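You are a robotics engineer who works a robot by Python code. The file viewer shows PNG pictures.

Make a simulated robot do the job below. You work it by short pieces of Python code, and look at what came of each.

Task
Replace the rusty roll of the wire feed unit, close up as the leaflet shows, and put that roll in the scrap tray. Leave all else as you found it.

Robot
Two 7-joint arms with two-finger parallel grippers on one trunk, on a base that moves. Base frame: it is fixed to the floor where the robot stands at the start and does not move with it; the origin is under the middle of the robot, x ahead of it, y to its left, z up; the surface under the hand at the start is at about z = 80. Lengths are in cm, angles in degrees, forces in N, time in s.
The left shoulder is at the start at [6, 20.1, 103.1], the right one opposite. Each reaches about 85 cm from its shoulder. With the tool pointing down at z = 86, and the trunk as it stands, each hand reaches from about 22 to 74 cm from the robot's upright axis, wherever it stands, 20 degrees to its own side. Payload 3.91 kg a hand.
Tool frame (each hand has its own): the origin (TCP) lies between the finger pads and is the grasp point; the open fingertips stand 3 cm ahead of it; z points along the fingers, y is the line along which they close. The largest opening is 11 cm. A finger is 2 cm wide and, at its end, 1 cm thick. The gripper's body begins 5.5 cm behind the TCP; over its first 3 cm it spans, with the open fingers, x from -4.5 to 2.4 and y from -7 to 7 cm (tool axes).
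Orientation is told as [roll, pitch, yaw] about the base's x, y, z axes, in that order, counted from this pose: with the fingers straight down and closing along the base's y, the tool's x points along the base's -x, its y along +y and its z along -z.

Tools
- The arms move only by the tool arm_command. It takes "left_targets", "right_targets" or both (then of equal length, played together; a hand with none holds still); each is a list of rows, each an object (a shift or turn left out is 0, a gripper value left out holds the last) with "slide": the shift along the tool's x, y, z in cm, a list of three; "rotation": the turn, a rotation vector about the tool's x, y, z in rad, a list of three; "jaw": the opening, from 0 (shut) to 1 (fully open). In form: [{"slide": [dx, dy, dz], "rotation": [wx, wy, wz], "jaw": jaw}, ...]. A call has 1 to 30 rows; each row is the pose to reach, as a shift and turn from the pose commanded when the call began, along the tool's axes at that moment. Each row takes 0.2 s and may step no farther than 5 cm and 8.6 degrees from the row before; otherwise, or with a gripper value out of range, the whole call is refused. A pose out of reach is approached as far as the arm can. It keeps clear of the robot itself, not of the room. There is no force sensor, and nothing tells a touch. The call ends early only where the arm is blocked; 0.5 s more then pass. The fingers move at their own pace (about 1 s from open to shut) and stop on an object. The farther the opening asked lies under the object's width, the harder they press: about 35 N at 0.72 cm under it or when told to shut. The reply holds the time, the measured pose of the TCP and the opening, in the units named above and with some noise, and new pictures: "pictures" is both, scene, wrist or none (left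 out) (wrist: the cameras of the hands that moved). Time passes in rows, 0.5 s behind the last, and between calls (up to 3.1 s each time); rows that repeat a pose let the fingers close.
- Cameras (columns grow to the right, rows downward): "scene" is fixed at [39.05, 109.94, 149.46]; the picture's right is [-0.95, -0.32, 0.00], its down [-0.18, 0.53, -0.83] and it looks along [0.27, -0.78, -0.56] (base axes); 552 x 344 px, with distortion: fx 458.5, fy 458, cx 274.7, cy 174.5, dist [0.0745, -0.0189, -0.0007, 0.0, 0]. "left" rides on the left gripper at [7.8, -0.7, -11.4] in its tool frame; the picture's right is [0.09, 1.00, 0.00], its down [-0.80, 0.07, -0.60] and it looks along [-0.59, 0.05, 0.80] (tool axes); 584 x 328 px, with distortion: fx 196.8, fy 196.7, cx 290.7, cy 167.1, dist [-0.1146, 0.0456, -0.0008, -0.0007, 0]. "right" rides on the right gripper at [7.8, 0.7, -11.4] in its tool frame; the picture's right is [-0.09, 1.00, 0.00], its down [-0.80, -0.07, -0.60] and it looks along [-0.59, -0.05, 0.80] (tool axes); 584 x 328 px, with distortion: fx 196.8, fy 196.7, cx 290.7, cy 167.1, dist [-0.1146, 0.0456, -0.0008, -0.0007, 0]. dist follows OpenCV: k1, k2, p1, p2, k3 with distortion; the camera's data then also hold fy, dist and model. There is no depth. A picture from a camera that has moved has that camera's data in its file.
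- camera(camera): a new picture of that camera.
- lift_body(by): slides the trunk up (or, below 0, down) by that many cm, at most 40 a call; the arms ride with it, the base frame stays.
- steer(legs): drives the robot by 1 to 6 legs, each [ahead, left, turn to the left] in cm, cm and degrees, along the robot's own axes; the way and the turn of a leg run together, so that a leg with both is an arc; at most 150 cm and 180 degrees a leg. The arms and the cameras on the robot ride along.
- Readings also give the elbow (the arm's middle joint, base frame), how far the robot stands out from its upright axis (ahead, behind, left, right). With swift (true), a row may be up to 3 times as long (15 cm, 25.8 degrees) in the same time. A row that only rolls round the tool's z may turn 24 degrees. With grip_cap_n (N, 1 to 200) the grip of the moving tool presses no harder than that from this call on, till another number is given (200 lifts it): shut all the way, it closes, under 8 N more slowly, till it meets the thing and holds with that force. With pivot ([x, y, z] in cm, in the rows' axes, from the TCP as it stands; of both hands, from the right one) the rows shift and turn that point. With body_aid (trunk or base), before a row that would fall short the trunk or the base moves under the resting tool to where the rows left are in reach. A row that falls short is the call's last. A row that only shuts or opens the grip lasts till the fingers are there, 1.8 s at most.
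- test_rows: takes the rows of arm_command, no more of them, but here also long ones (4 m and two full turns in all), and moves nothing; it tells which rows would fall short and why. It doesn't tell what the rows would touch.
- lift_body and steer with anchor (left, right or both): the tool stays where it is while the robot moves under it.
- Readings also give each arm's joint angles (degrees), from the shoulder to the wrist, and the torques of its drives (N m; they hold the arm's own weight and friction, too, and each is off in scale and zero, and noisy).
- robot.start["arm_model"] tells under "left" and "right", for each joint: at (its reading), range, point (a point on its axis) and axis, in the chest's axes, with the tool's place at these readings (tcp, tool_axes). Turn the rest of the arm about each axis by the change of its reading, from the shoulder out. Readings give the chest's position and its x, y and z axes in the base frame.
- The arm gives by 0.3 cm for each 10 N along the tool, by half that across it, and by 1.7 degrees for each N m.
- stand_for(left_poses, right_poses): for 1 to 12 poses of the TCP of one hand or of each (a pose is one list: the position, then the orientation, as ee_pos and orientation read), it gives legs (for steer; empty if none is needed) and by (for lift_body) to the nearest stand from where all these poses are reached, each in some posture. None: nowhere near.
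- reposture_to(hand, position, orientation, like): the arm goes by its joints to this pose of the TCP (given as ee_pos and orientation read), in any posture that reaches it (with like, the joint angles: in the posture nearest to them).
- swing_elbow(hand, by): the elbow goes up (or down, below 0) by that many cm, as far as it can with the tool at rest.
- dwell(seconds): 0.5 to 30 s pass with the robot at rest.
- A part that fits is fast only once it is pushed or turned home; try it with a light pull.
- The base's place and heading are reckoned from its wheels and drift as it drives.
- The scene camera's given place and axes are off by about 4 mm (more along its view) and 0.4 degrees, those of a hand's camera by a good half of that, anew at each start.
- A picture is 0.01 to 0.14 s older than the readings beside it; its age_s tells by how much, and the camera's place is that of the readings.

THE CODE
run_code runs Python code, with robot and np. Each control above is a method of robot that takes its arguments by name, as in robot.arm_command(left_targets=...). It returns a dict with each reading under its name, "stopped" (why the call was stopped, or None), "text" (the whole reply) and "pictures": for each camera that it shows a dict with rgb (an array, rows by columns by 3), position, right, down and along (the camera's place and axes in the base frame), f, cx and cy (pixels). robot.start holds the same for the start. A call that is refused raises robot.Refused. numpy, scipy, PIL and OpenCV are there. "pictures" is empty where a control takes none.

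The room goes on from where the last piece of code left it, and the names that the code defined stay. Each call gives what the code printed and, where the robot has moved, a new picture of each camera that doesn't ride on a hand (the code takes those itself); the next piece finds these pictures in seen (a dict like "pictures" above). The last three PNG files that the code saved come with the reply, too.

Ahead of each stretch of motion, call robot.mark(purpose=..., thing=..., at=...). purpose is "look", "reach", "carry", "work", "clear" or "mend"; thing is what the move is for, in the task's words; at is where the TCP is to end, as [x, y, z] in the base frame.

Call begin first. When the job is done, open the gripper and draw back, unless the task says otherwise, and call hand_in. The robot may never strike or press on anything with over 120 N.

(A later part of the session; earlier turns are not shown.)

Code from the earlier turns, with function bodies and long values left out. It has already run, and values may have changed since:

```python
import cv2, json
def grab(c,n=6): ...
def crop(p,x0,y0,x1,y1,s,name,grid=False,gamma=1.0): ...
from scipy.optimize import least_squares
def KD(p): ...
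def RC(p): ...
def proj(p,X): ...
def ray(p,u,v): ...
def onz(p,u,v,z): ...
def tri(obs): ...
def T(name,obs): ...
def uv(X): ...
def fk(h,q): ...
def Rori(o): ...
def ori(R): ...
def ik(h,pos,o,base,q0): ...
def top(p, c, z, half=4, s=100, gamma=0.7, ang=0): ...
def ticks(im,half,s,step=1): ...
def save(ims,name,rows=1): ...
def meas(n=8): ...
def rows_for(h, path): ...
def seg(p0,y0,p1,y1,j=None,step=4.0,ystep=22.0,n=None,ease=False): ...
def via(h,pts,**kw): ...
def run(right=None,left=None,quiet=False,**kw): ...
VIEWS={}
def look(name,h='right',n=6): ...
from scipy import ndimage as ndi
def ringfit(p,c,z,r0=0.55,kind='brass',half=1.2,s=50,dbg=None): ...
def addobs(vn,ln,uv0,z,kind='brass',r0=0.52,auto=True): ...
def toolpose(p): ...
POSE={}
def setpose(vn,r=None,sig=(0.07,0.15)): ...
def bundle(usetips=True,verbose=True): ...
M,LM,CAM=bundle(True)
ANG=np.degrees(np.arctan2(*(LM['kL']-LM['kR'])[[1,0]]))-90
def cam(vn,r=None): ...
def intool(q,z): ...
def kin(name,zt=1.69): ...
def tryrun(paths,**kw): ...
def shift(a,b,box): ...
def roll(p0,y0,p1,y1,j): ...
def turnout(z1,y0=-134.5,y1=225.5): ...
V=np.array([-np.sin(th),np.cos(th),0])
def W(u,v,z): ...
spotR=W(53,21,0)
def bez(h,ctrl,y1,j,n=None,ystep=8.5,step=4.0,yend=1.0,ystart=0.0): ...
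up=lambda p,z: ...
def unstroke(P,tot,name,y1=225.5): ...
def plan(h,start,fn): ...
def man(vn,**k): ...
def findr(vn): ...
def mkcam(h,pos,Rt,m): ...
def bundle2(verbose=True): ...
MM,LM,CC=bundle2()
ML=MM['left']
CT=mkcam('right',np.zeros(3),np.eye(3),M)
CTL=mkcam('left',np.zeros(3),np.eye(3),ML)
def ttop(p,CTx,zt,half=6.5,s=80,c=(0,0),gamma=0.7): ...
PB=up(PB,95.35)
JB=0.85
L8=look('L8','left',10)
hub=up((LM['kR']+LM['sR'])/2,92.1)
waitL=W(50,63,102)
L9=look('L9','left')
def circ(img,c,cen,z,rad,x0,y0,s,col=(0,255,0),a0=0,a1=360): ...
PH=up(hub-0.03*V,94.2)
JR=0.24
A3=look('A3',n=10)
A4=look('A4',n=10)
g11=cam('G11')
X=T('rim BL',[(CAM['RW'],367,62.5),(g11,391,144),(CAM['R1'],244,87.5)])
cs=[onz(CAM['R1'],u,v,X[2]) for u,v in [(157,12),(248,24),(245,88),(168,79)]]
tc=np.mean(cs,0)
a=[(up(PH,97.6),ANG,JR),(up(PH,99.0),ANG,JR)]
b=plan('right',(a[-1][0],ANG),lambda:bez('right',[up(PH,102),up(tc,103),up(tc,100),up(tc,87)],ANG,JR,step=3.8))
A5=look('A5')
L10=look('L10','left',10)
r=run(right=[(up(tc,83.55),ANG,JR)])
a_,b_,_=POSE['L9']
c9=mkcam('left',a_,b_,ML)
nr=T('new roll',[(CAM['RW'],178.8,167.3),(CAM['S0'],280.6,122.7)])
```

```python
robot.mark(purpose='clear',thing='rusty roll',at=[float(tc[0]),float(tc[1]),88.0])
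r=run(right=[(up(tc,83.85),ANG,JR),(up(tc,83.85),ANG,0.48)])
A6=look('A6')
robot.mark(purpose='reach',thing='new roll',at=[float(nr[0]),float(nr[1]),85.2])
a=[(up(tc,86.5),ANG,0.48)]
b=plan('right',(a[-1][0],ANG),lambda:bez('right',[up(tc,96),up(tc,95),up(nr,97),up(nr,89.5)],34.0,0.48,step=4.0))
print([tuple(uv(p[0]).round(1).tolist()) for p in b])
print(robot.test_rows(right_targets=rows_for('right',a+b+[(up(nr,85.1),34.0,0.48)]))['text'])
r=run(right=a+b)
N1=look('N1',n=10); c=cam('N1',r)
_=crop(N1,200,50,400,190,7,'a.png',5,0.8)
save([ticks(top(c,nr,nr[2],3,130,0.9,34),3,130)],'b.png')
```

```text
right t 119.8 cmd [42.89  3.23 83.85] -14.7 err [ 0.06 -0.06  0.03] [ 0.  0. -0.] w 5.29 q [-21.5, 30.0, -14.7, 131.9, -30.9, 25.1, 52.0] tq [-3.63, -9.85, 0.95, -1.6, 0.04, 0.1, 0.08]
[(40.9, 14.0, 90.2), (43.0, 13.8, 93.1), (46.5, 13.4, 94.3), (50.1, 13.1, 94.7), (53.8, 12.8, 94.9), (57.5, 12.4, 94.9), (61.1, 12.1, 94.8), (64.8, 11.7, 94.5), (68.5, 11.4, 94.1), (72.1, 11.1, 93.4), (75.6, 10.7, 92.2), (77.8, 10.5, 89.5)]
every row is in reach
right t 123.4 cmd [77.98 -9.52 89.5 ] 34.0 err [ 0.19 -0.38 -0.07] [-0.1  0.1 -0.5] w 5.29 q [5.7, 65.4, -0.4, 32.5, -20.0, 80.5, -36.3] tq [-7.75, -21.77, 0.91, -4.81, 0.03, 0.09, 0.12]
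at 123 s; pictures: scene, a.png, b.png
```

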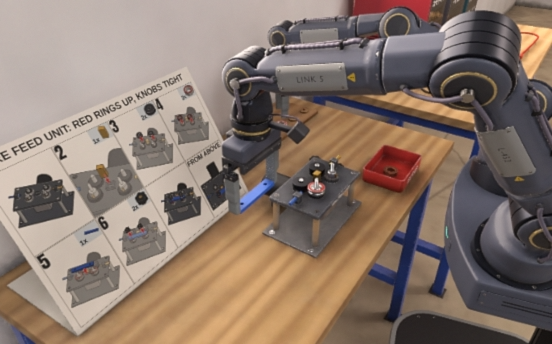

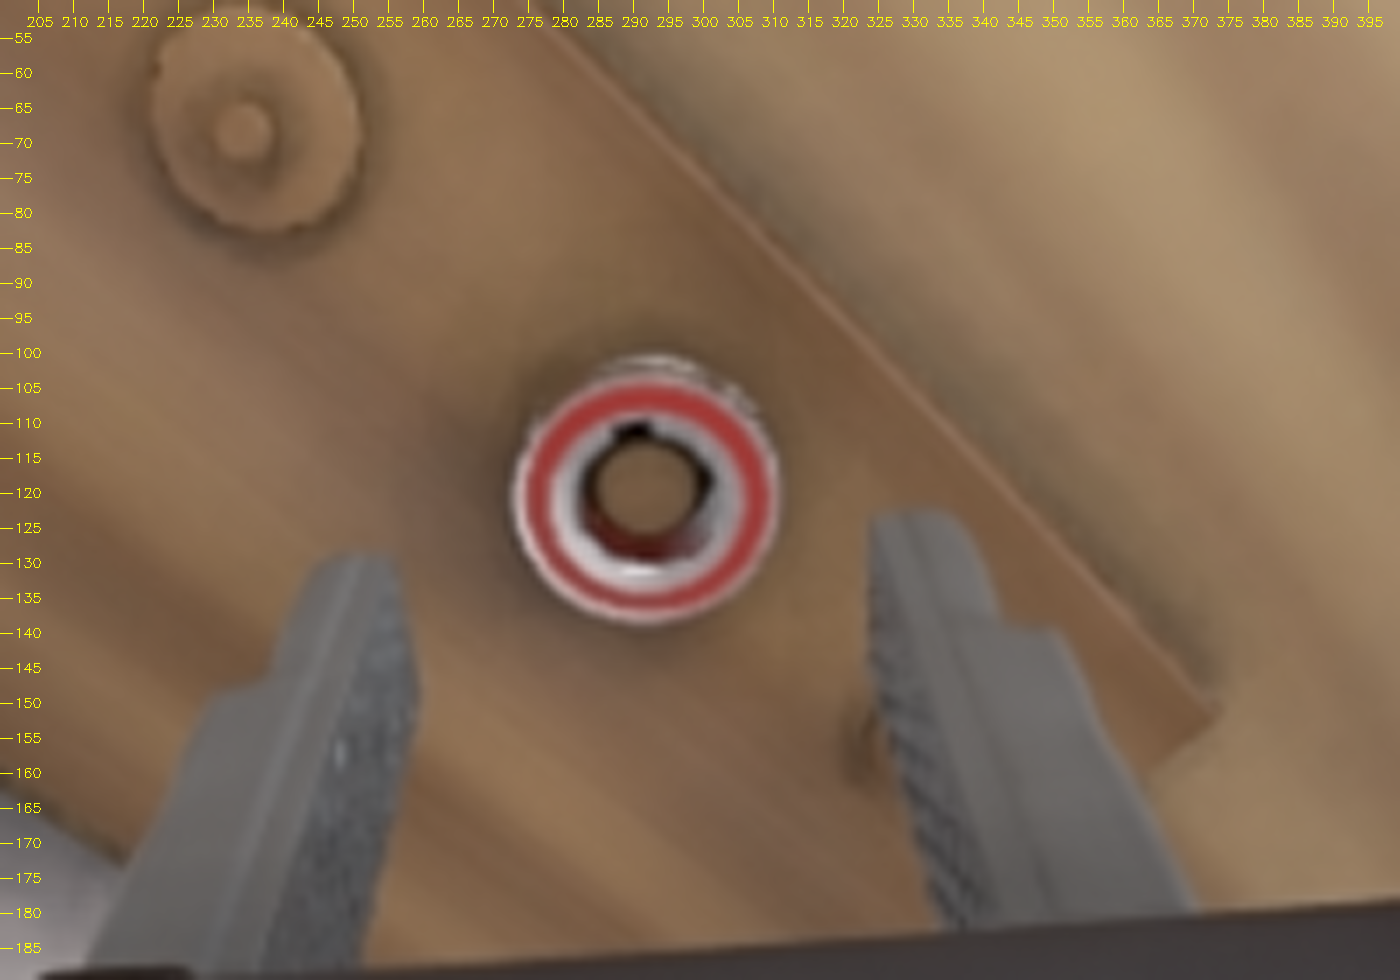

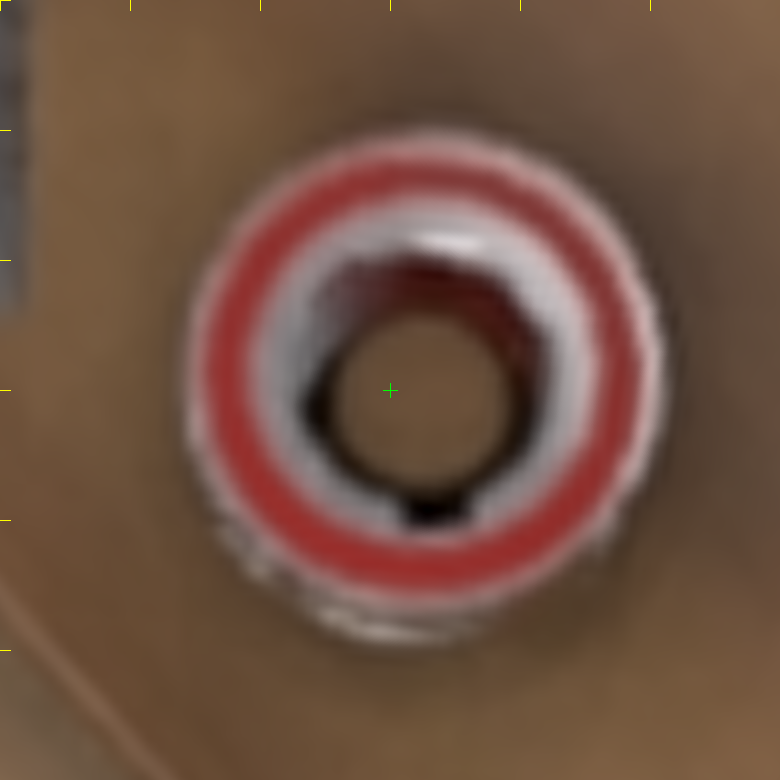

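```python
def polar(c,cen,z,rr,aa,img=None):
    A,Rr=np.meshgrid(np.radians(aa),rr,indexing='ij')
    X=np.stack([cen[0]+Rr*np.cos(A),cen[1]+Rr*np.sin(A),np.full(A.shape,z)],-1).reshape(-1,3)
    q=proj(c,X).reshape(A.shape+(2,)).astype(np.float32)
    return cv2.remap(np.asarray(c['rgb'] if img is None else img,np.float32),q[...,0],q[...,1],cv2.INTER_CUBIC)
def redfit(c,cen,z,skip=None):
    cen=np.array(cen[:2],float); aa=np.arange(0,360,5.); rr=np.arange(1.1,1.9,0.005)
    if skip is not None: aa=aa[np.abs((aa-skip[0]+180)%360-180)>skip[1]]
    for it in range(5):
        p=polar(c,cen,z,rr,aa); red=(p[...,0]-(p[...,1]+p[...,2])/2)/(p.sum(2)/3+20)
        w=np.clip(red-0.5*red.max(1,keepdims=True),0,None); rc=(w*rr).sum(1)/w.sum(1)
        pts=np.stack([rc*np.cos(np.radians(aa)),rc*np.sin(np.radians(aa))],1)
        s=least_squares(lambda w:np.hypot(*(pts-w[:2]).T)-w[2],[0,0,1.5],loss='soft_l1',f_scale=0.02); cen=cen+s.x[:2]
    return cen,s.x[2],np.std(s.fun)
def keyang(c,cen,z,a0,r0=1.04,r1=1.12,show=False):
    aa=np.arange(a0-40,a0+40,0.25); p=polar(c,cen,z,np.linspace(r0,r1,5),aa).mean((1,2))
    g=np.gradient(ndi.gaussian_filter1d(p,8)); n=len(aa)//2
    lo=aa[np.argmin(g[:n])]; hi=aa[n+np.argmax(g[n:])]
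    if show: print(p[::12].round(0))
    return (lo+hi)/2,hi-lo
cA1=cam('A1',findr('A1'))
print('left roll',redfit(cA1,LM['kL'],92.1,(20,30)), LM['kL'])
cl,rl,_=redfit(cA1,LM['kL'],92.1,(20,30)); print('key left',keyang(cA1,cl,92.1,165)); 
for z in [82.9,83.1,83.3]:
    cn,rn,sd=redfit(c,nr+[0.3,-0.1,0],z); print(z,cn,round(rn,3),round(sd,3),keyang(c,cn,z,218))
q=proj(c,[*cn,z])[0]; print(q)
T('new roll',[(c,*q),(CAM['RW'],178.8,167.3),(CAM['S0'],280.6,122.7)])
print(POSE['N1'][0],ori(POSE['N1'][1]))
```

```text
left roll (array([56.61, 31.72]), np.float64(1.5229013275342491), np.float64(0.003841556696444439)) [56.56 31.67 94.85]
key left (np.float64(165.0), np.float64(31.0))
82.9 [78.32 -9.61] 1.535 0.005 (np.float64(219.25), np.float64(29.0))
83.1 [78.24 -9.66] 1.518 0.005 (np.float64(219.25), np.float64(29.0))
83.3 [78.17 -9.7 ] 1.501 0.005 (np.float64(219.375), np.float64(28.75))
[291.97 121.58]
new roll [78.12 -9.62 83.05] [array([ 0.89, -1.07]), array([-0.69,  0.39]), array([-0.23,  0.17])]
[78.17 -9.87 89.42] [ 0.01  0.16 33.56]
at 123 s; pictures: none, as the robot has not moved
```

```python
PN=np.array([78.09,-9.33,85.2]); YN=39.5
r=run(right=[(up(PN,87.6),37.5,0.46),(up(PN,86.0),YN,0.46),(PN,YN,0.46)])
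N2=look('N2',n=10)
def rolltool(p,zt=2.15,skip=None):
    im,d=ttop(p,CT,zt,3,130,gamma=0.9)
    for it in range(3):
        cn,rn,sd=redfit(d,[0,0],-zt,skip); zt=(zt+11.5)*1.523/rn-11.5
    cn,rn,sd=redfit(d,[0,0],-zt,skip); ka=keyang(d,cn,-zt,180)
    print('roll in hand frame (ahead,left)',cn.round(3),'depth',round(zt,3),'r',round(rn,3),'key',ka[0]-180,ka[1]); return im,cn,zt,ka[0]-180
im,cn,zt,ka=rolltool(N2); save([im],'a.png'); print(toolpose(N2)[0])
```

```text
right t 124.6 cmd [78.09 -9.33 85.2 ] 39.5 err [-0.07  0.02 -0.06] [ 0.1 -0.  -0.2] w 5.07 q [6.9, 68.5, 0.2, 34.1, -20.6, 75.8, -41.2] tq [-7.69, -22.09, 1.06, -4.77, 0.02, 0.08, 0.1]
roll in hand frame (ahead,left) [-0.23 -0.15] depth 2.105 r 1.523 key 1.375 30.25
[78.21 -9.28 85.15]
at 125 s; pictures: scene, a.png
```

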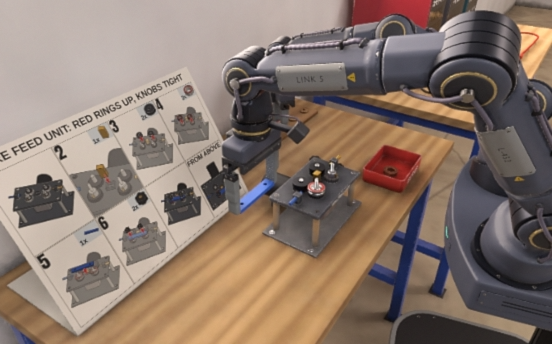

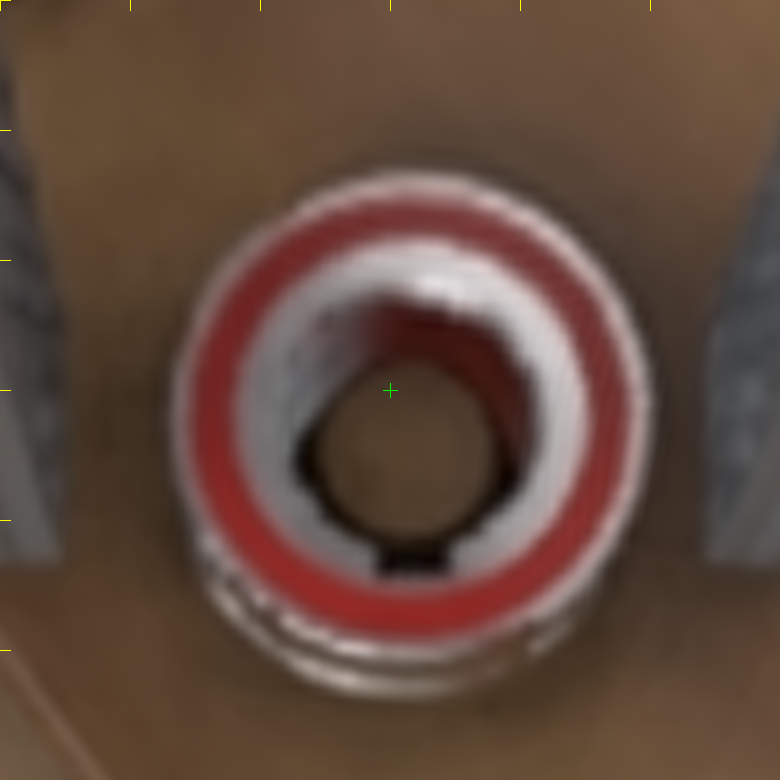

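```python
def hf(yaw,a,l): 
    t=np.radians(yaw); return np.array([a*np.cos(t)-l*np.sin(t),a*np.sin(t)+l*np.cos(t),0])
PN=PN+hf(YN,cn[0],cn[1])+[0,0,0.05]; YN=40.2
r=run(right=[(PN,YN,0.46),(PN,YN,0.46),(PN,YN,JR)])
N3=look('N3',n=10); im,cn,zt,ka=rolltool(N3); save([im],'a.png'); print(toolpose(N3)[0])
```

```text
right t 125.9 cmd [78.01 -9.6  85.25] 40.2 err [0.02 0.11 0.17] [ 0.   0.1 -0.1] w 3.57 q [7.0, 68.1, 0.3, 34.5, -20.7, 75.9, -42.1] tq [-7.71, -21.62, 1.04, -4.63, 0.07, 0.06, 0.09]
roll in hand frame (ahead,left) [0.01 0.01] depth 2.212 r 1.523 key -0.375 30.25
[78.02 -9.42 85.18]
at 126 s; pictures: scene, a.png
```

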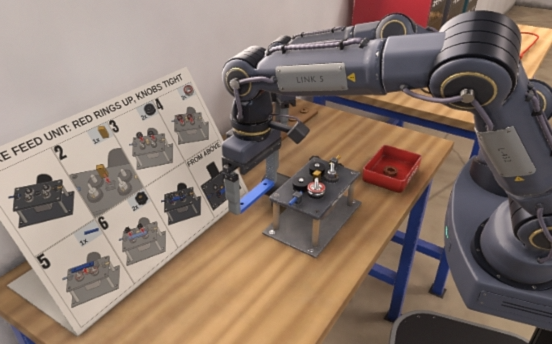

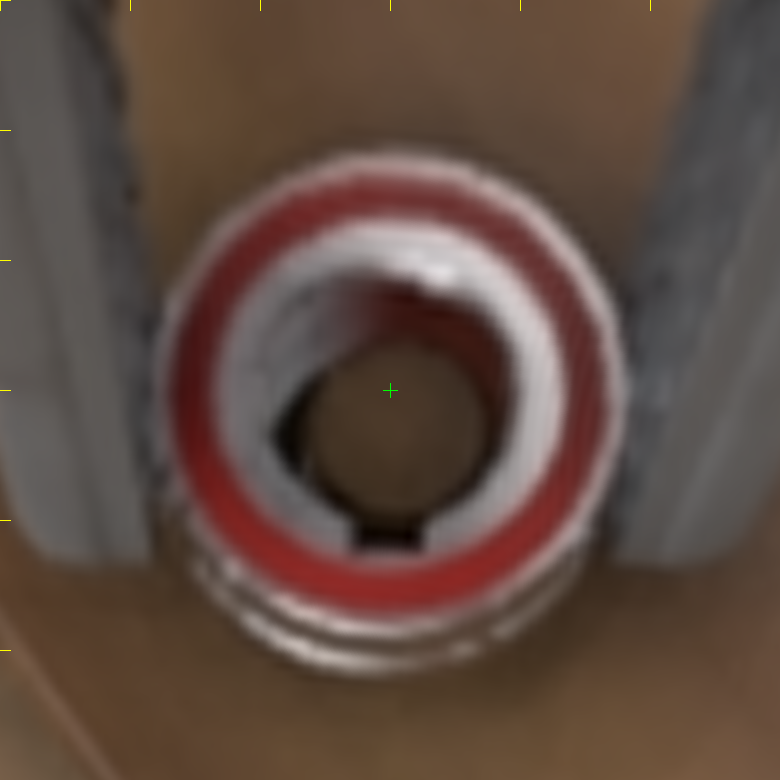

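```python
robot.mark(purpose='carry',thing='new roll',at=[float(hub[0]),float(hub[1]),94.3])
a=[(up(PN,86.0),YN,JR),(up(PN,87.6),YN,JR)]
PH2=up(hub-0.03*V,98.6)
b=plan('right',(a[-1][0],YN),lambda:bez('right',[up(PN,100),up(PN*0.6+hub*0.4,102),up(hub,104),up(PH2,99.8)],ANG+0.3,JR,step=4.0))
print([tuple(uv(p[0]).round(1).tolist()) for p in b])
r=run(right=a+b+[(PH2,ANG+0.3,JR)]); rN4=r
N4=look('N4',n=10); im,cn,zt,ka=rolltool(N4); 
save([im],'b.png')
_=crop(N4,230,70,390,190,9,'a.png',5,0.7)
```

```text
[(77.4, 10.9, 91.3), (75.9, 12.2, 94.4), (73.7, 14.2, 96.7), (71.2, 16.4, 98.3), (68.5, 18.7, 99.5), (65.8, 21.1, 100.4), (63.0, 23.5, 101.1), (60.2, 26.0, 101.5), (57.4, 28.4, 101.9), (54.6, 30.9, 102.0), (51.8, 33.3, 102.0), (49.0, 35.8, 101.6), (46.7, 37.8, 99.8)]
right t 130.0 cmd [54.76 24.71 98.6 ] -14.4 err [-0.2   0.05  0.25] [-0.   0.2  0.3] w 3.57 q [-40.6, 42.5, -4.6, 83.5, -13.9, 67.1, 58.0] tq [-4.37, -15.04, 1.3, -5.45, -0.01, 0.15, 0.05]
roll in hand frame (ahead,left) [-0.01  0.01] depth 2.175 r 1.523 key 0.0 31.0
at 130 s; pictures: scene, b.png, a.png
```

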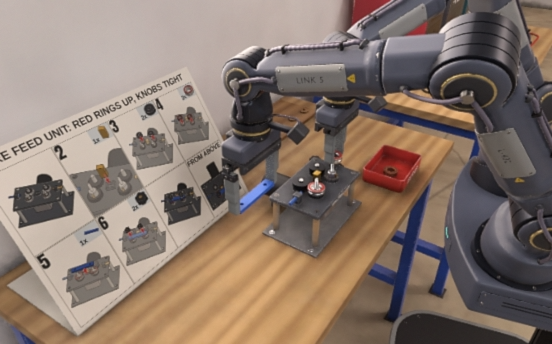

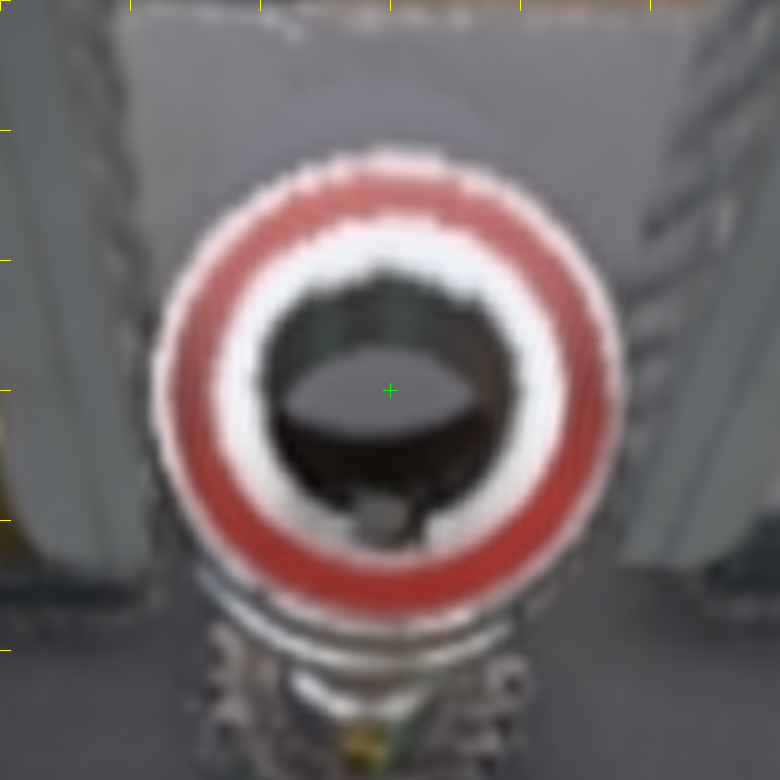

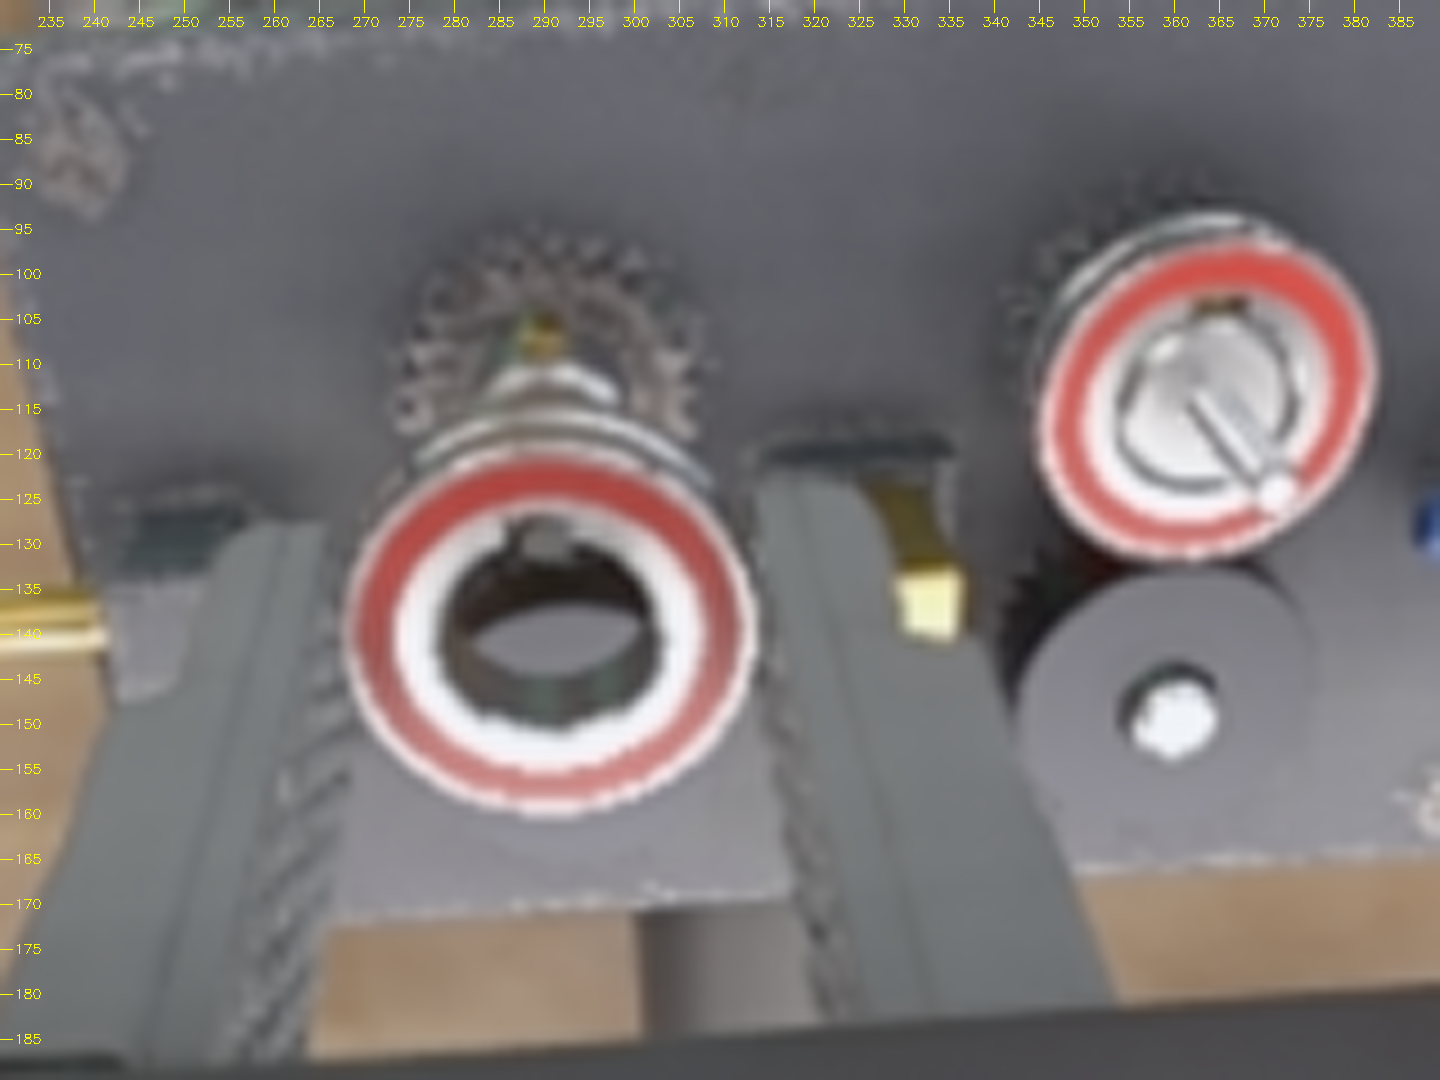

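```python
def hcam(p,CTx=None):
    CTx=CT if CTx is None else CTx
    G=np.diag([-1.,1,-1]); d=dict(CTx); d['rgb']=p['rgb']
    d.update(position=G@CTx['position'],right=G@CTx['right'],down=G@CTx['down'],along=G@CTx['along']); return d
def edgefit(c,cen,z,r0,dr=0.2,sign=-1,keep=(180,130)):
    cen=np.array(cen[:2],float); aa=np.arange(0,360,5.); aa=aa[np.abs((aa-keep[0]+180)%360-180)<=keep[1]]; rr=np.arange(r0-dr,r0+dr,0.005)
    for it in range(4):
        p=polar(c,cen,z,rr,aa).mean(2); g=sign*np.gradient(ndi.gaussian_filter1d(p,5,axis=1),axis=1); rc=rr[np.argmax(g,1)]
        pts=np.stack([rc*np.cos(np.radians(aa)),rc*np.sin(np.radians(aa))],1)
        s=least_squares(lambda w:np.hypot(*(pts-w[:2]).T)-w[2],[0,0,r0],loss='soft_l1',f_scale=0.02); cen=cen+s.x[:2]
    return cen,s.x[2],np.std(s.fun)
def leftring(p,zt,fixz=False):
    d=hcam(p)
    for it in range(3):
        cn,rn,sd=redfit(d,[0,7.17],-zt,(30,45))
        if not fixz: zt=(zt+11.5)*1.523/rn-11.5
    return cn,zt,sd
for n_,zt in [('A1',7.0),('A2',2.15),('A3',2.17),('A4',4.25),('N4',6.7)]:
    cn,z_,sd=leftring(VIEWS[n_],zt); s=f'{n_} left ring {cn.round(3).tolist()} depth {z_:.3f} sd {sd:.3f}'
    if n_ in ['A1','A2','A3']:
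        ch,rh,sh=edgefit(hcam(VIEWS[n_]),[0,0],-z_,0.88); s+=f' hub {np.round(ch,3).tolist()} r {rh:.3f} sd {sh:.3f} vec {np.round(cn-ch,3).tolist()}'
    print(s, toolpose(VIEWS[n_])[0], ori(toolpose(VIEWS[n_])[1]))
```

```text
A1 left ring [-0.018, 7.113] depth 6.955 sd 0.004 hub [-0.09, -0.07] r 0.874 sd 0.041 vec [0.073, 7.183] [54.79 24.74 99.01] [  0.    -0.01 -14.71]
A2 left ring [-0.039, 7.295] depth 2.125 sd 0.004 hub [-0.132, 0.134] r 0.874 sd 0.047 vec [0.093, 7.161] [54.73 24.53 94.21] [ -0.07   0.06 -14.66]
A3 left ring [0.036, 7.144] depth 2.189 sd 0.005 hub [-0.044, -0.014] r 0.876 sd 0.050 vec [0.08, 7.159] [54.71 24.73 94.24] [ -0.16   0.08 -14.68]
A4 left ring [-0.067, 7.28] depth 4.274 sd 0.004 [54.9  24.64 96.35] [ -0.08   0.01 -14.57]
N4 left ring [0.146, 7.183] depth 6.604 sd 0.006 [54.62 24.79 98.66] [ -0.06   0.17 -14.21]
at 130 s; pictures: none, as the robot has not moved
```

```python
PH2=PH2+hf(ANG,0.04,0.0); YH=ANG-0.05
r=run(right=[(up(PH2,97.2),YH,JR),(up(PH2,96.2),YH,JR),(up(PH2,95.65),YH,JR)])
N5=look('N5',n=10); im,cn,zt,ka=rolltool(N5); print(leftring(N5,3.6),toolpose(N5)[0],ori(toolpose(N5)[1]))
save([im],'a.png')
```

```text
right t 130.9 cmd [54.8  24.7  95.65] -14.7 err [0.16 0.   0.28] [-0.2  0.1  0. ] w 3.57 q [-39.8, 44.7, -5.1, 85.4, -14.2, 62.8, 58.5] tq [-4.96, -15.76, 1.21, -4.74, 0.01, 0.04, 0.1]
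roll in hand frame (ahead,left) [-0.01  0.  ] depth 2.174 r 1.523 key -5.125 21.25
(array([-0.2 ,  7.19]), np.float64(3.7021480538562503), np.float64(0.004078243738481912)) [54.97 24.57 95.74] [ -0.24   0.24 -14.72]
at 131 s; pictures: scene, a.png
```

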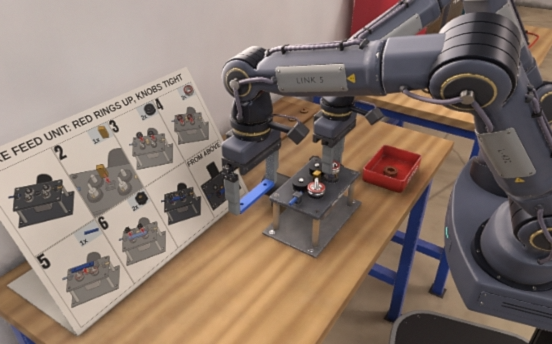

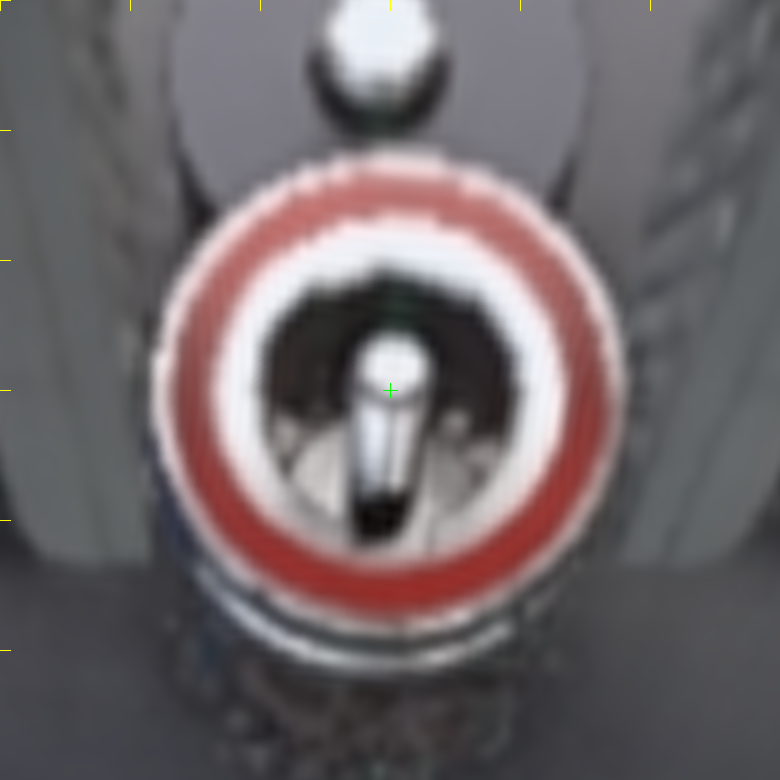

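```python
PH2=PH2+hf(ANG,-0.21,0.02)
r=run(right=[(up(PH2,95.5),YH,JR)])
N6=look('N6',n=10); print(leftring(N6,3.6),toolpose(N6)[0],ori(toolpose(N6)[1]))
save([ttop(N6,CT,2.17,3,130,gamma=0.9)[0]],'a.png')
```

```text
right t 131.6 cmd [54.6  24.77 95.5 ] -14.7 err [-0.03  0.11  0.25] [-0.2  0.1  0. ] w 3.57 q [-40.1, 44.7, -5.1, 85.9, -14.2, 62.4, 58.9] tq [-5.05, -15.52, 1.4, -4.61, 0.11, 0.16, 0.09]
(array([0.13, 7.1 ]), np.float64(3.554704272925271), np.float64(0.004815044199594371)) [54.67 24.75 95.68] [ -0.18   0.16 -14.62]
at 132 s; pictures: scene, a.png
```

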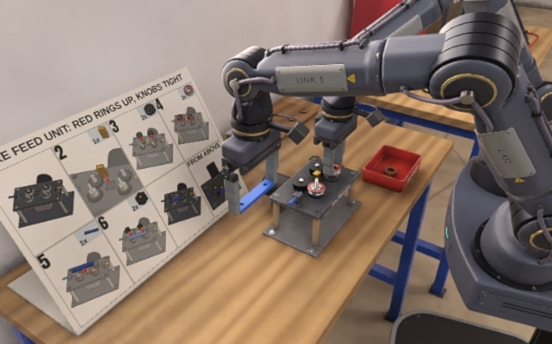

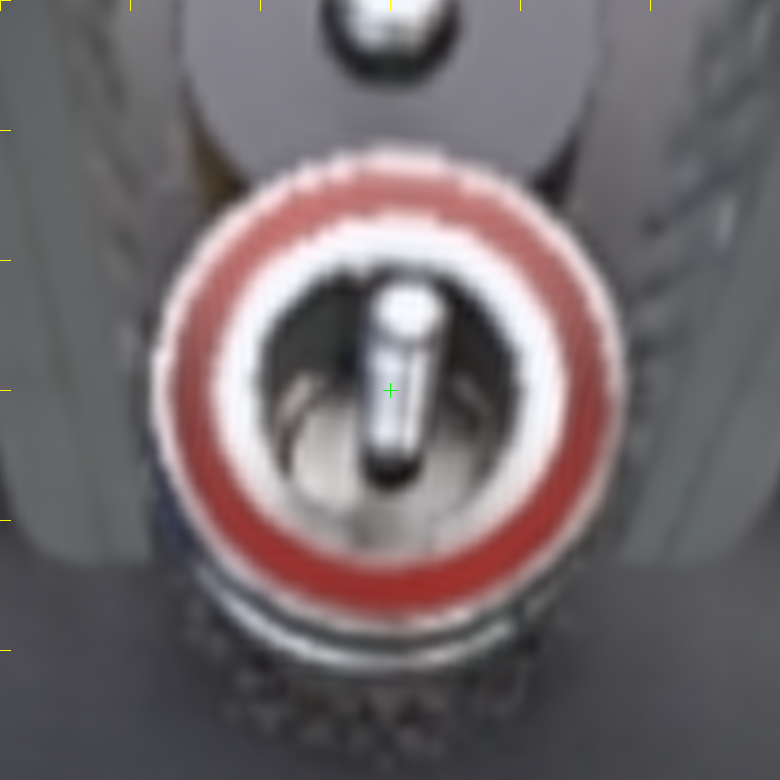

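```python
PH2=PH2+hf(ANG,0.08,-0.05)
r=run(right=[(up(PH2,z),YH,JR) for z in [95.35,95.15,94.95,94.75]])
N7=look('N7',n=8); print(leftring(N7,2.8),toolpose(N7)[0],ori(toolpose(N7)[1]))
im,cn,zt,ka=rolltool(N7,skip=(0,30))
save([im],'a.png')
```

```text
right t 132.6 cmd [54.67 24.7  94.75] -14.7 err [ 0.04 -0.07  0.12] [-0.2  0.1  0. ] w 3.57 q [-39.7, 45.4, -5.2, 86.4, -14.3, 61.2, 58.8] tq [-4.8, -15.21, 1.22, -4.63, 0.03, 0.05, 0.06]
(array([-0.04,  7.19]), np.float64(2.748190015001052), np.float64(0.00517165188511572)) [54.84 24.69 94.83] [ -0.19   0.2  -14.69]
roll in hand frame (ahead,left) [-0.01  0.  ] depth 2.173 r 1.523 key -0.625 31.75
at 133 s; pictures: scene, a.png
```

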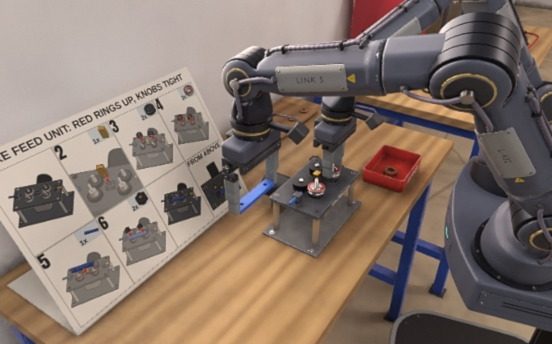

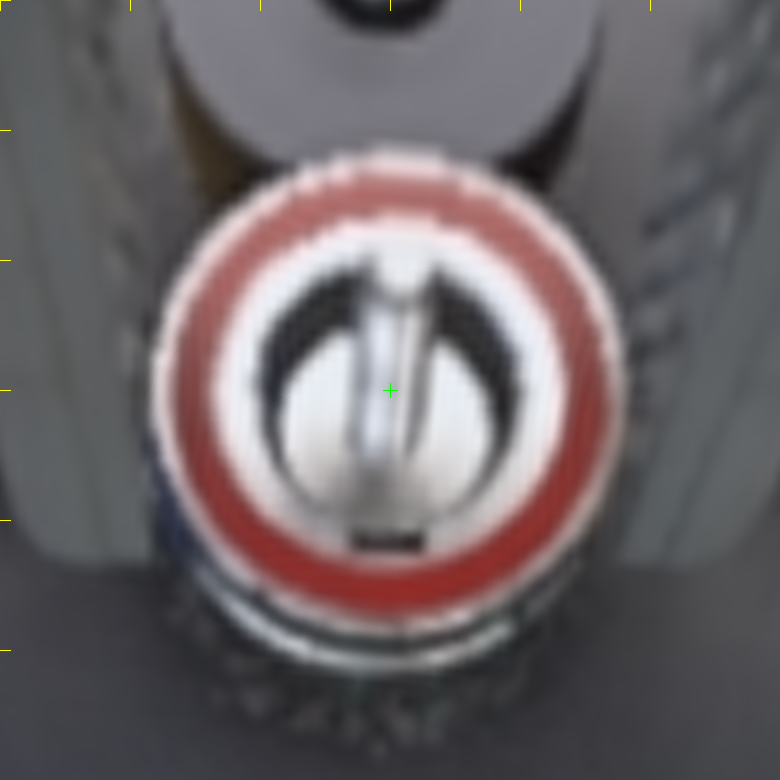

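```python
robot.mark(purpose='work',thing='new roll',at=[float(PH2[0]),float(PH2[1]),94.2])
r=run(right=[(up(PH2,z),YH,JR) for z in [94.45,94.15,93.8]])
N8=look('N8',n=8); print(leftring(N8,2.2),toolpose(N8)[0],ori(toolpose(N8)[1]))
im,cn,zt,ka=rolltool(N8,skip=(0,30))
save([im,ttop(A3,CT,2.17,3,130,gamma=0.9)[0]],'a.png')
L11=look('L11','left',8); _=crop(L11,0,10,160,120,9,'b.png',10,0.7)
```

```text
right t 133.4 cmd [54.67 24.7  93.8 ] -14.7 err [ 0.02 -0.04  0.5 ] [0.  0.1 0.1] w 3.57 q [-39.5, 45.8, -5.2, 86.9, -14.3, 60.1, 58.8] tq [-4.46, -11.49, 1.25, -3.51, 0.18, -0.09, 0.13]
(array([-0.03,  7.21]), np.float64(2.150369643905492), np.float64(0.00541540003340713)) [54.83 24.7  94.29] [ -0.09   0.17 -14.68]
roll in hand frame (ahead,left) [-0.01  0.  ] depth 2.171 r 1.523 key -0.875 31.75
at 133 s; pictures: scene, a.png, b.png
```

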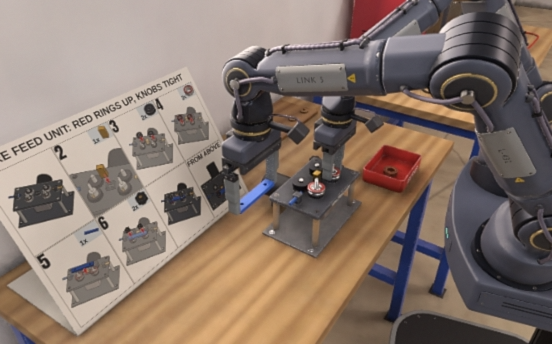

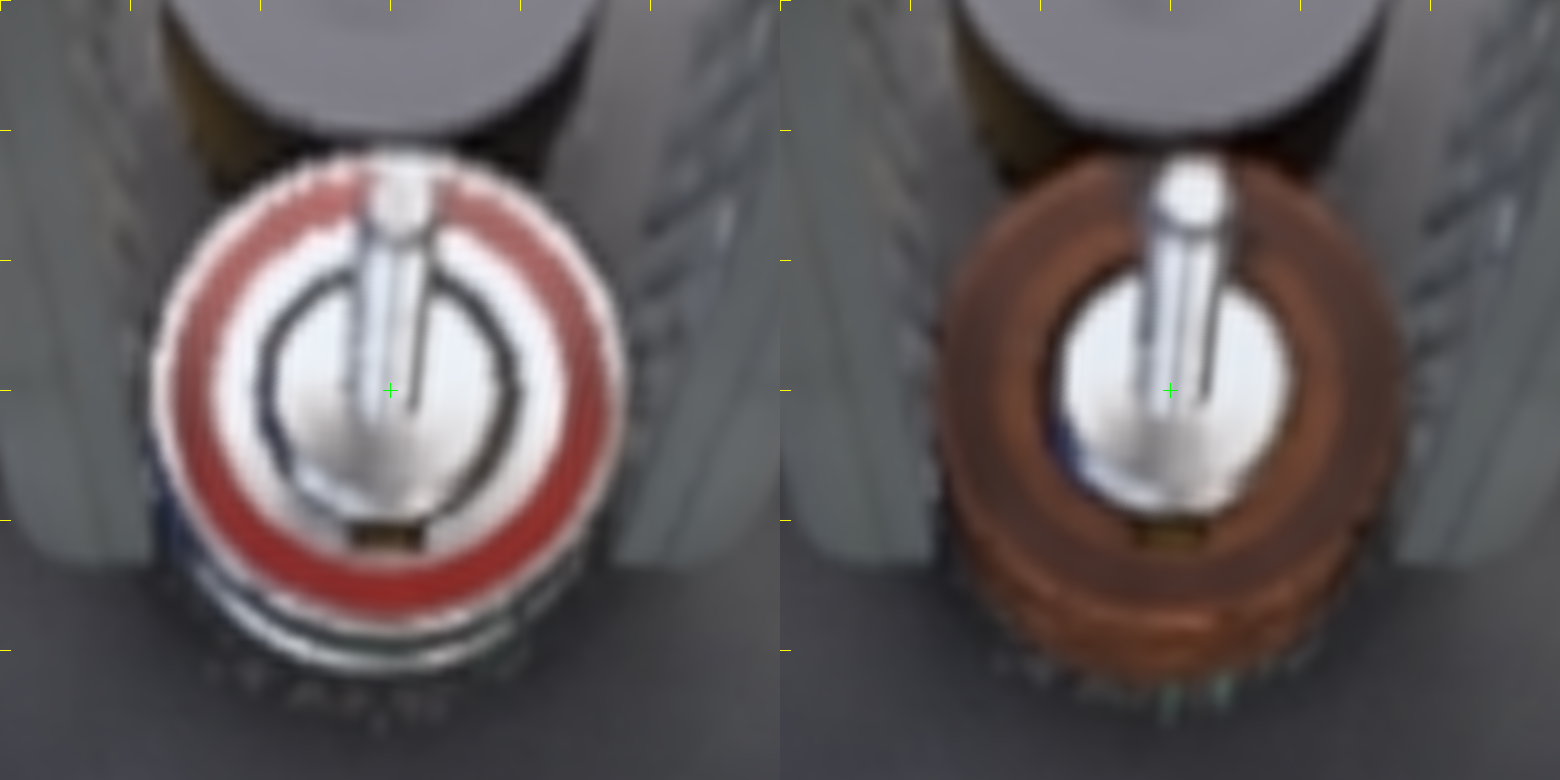

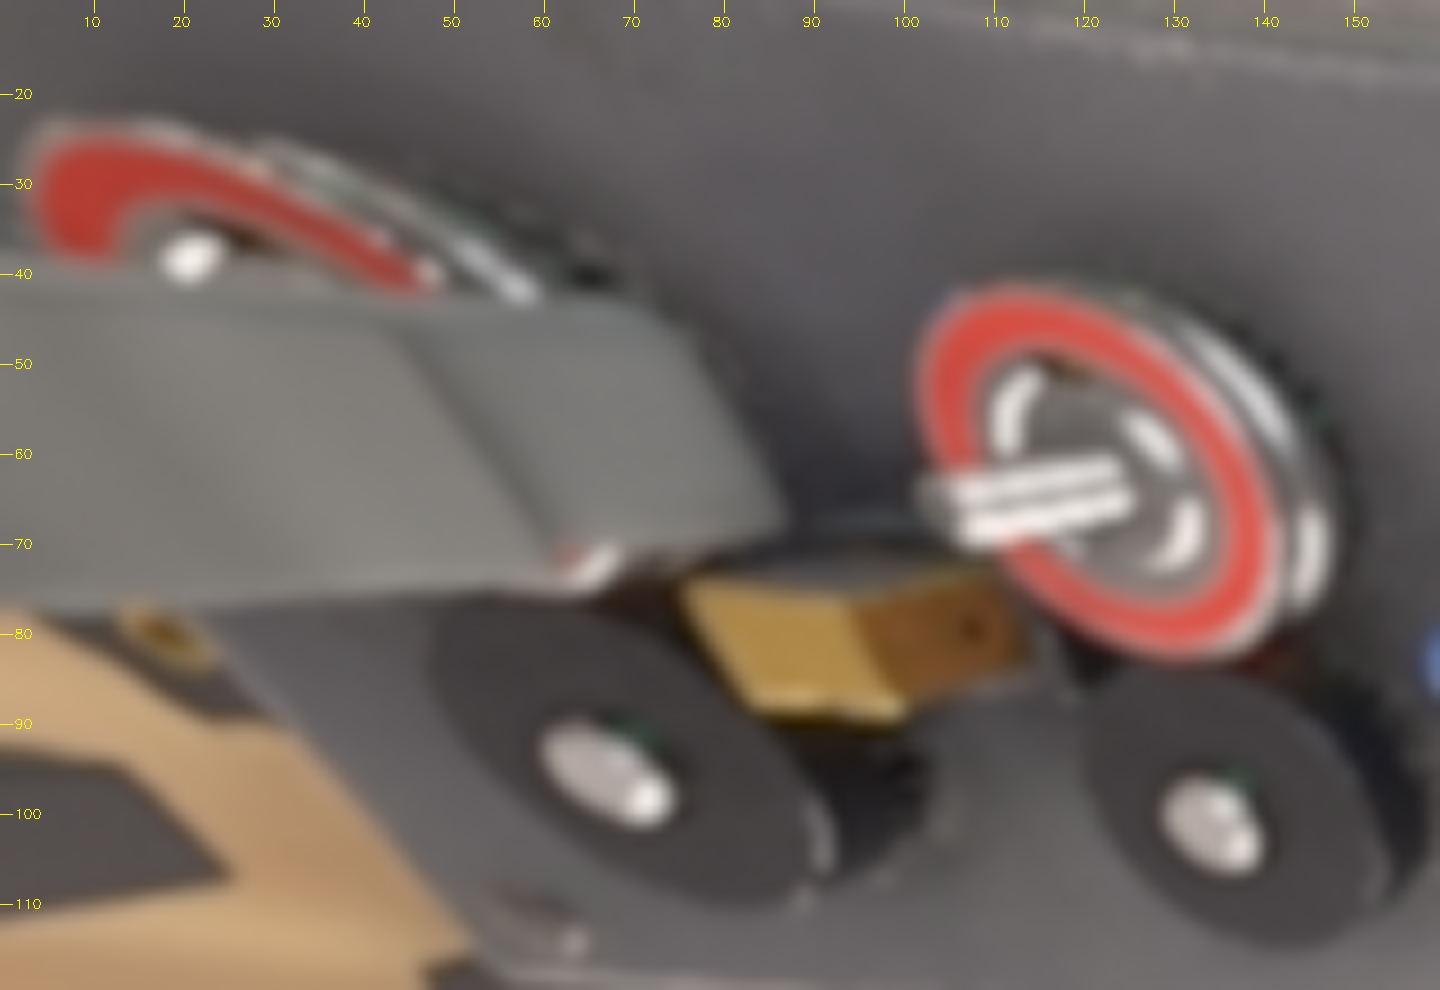

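```python
robot.mark(purpose='clear',thing='new roll',at=[float(PH2[0]),float(PH2[1]),98.5])
r=run(right=[(up(PH2,94.15),YH,JR),(up(PH2,94.15),YH,0.46)])
N9=look('N9',n=8); im,cn,zt,ka=rolltool(N9,skip=(0,30)); print(leftring(N9,2.2))
robot.mark(purpose='carry',thing='blue bar',at=[float(PB[0]),float(PB[1]),95.35])
a=[(up(PH2,96.0),YH,0.46),(up(PH2,98.6),YH,0.46)]
b=plan('right',(a[-1][0],YH),lambda:bez('right',[up(PH2,101),up(spotR,103),up(spotR,100),up(spotR,87.8)],75.5,0.40))
print([tuple(uv(p[0]).round(1).tolist()) for p in b])
pr=a+b
pl=[(waitL,ANG,JB)]*4+bez('left',[up(PB,102.5),up(PB,98.3)],ANG,JB,n=len(pr)-4)
print([tuple(uv(p[0]).round(1).tolist()) for p in pl])
r=run(right=pr,left=pl)
L12=look('L12','left',10); K1=look('K1',n=8)
save([ttop(p,CTL,2.47,7,100)[0][400:1100] for p in [L8,L12]],'a.png',2)
_=crop(K1,200,50,400,190,6,'b.png',10,0.8)
```

```text
right t 134.1 cmd [54.67 24.7  94.15] -14.7 err [ 0.1  -0.09  0.13] [-0.   0.2  0.1] w 5.07 q [-39.5, 45.6, -5.3, 87.1, -14.3, 60.1, 58.8] tq [-5.19, -15.32, 1.19, -4.68, 0.02, 0.16, 0.1]
roll in hand frame (ahead,left) [0.02 0.1 ] depth 2.204 r 1.523 key -0.5 32.0
(array([0.01, 7.32]), np.float64(2.1559129152802328), np.float64(0.004695980650591359))
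[(47.4, 35.8, 100.0), (48.3, 33.5, 100.5), (49.2, 31.1, 100.8), (50.1, 28.7, 100.9), (51.0, 26.3, 100.5), (51.8, 24.1, 99.6), (52.5, 22.4, 97.9), (52.8, 21.5, 95.5), (53.0, 21.1, 92.9), (53.0, 21.0, 90.4), (53.0, 21.0, 87.8)]
[(50.0, 63.0, 102.0), (50.0, 63.0, 102.0), (50.0, 63.0, 102.0), (50.0, 63.0, 102.0), (49.6, 60.5, 102.0), (49.2, 57.9, 102.1), (48.8, 55.4, 102.0), (48.4, 52.9, 101.9), (48.0, 50.3, 101.8), (47.6, 47.8, 101.5), (47.2, 45.3, 101.0), (46.9, 42.9, 100.2), (46.6, 41.4, 98.3)]
right t 137.7 cmd [56.59  6.89 87.8 ] 75.5 err [-0.35 -0.12  0.07] [ 0.   0.4 -0.1] w 4.4 q [-7.7, 38.1, 6.5, 102.6, -31.9, 49.1, -39.2] tq [-5.27, -14.46, 2.4, -3.38, 0.04, 0.13, 0.12]
left t 137.7 cmd [55.62 28.28 98.3 ] -14.7 err [-0.03  0.12 -0.08] [-0.1  0.  -0.1] w 10.3 q [-12.8, 30.5, 12.9, 95.9, -27.2, 65.5, 23.5] tq [-3.45, -14.21, 2.49, -4.74, 0.05, 0.08, -0.03]
at 138 s; pictures: scene, a.png, b.png
```

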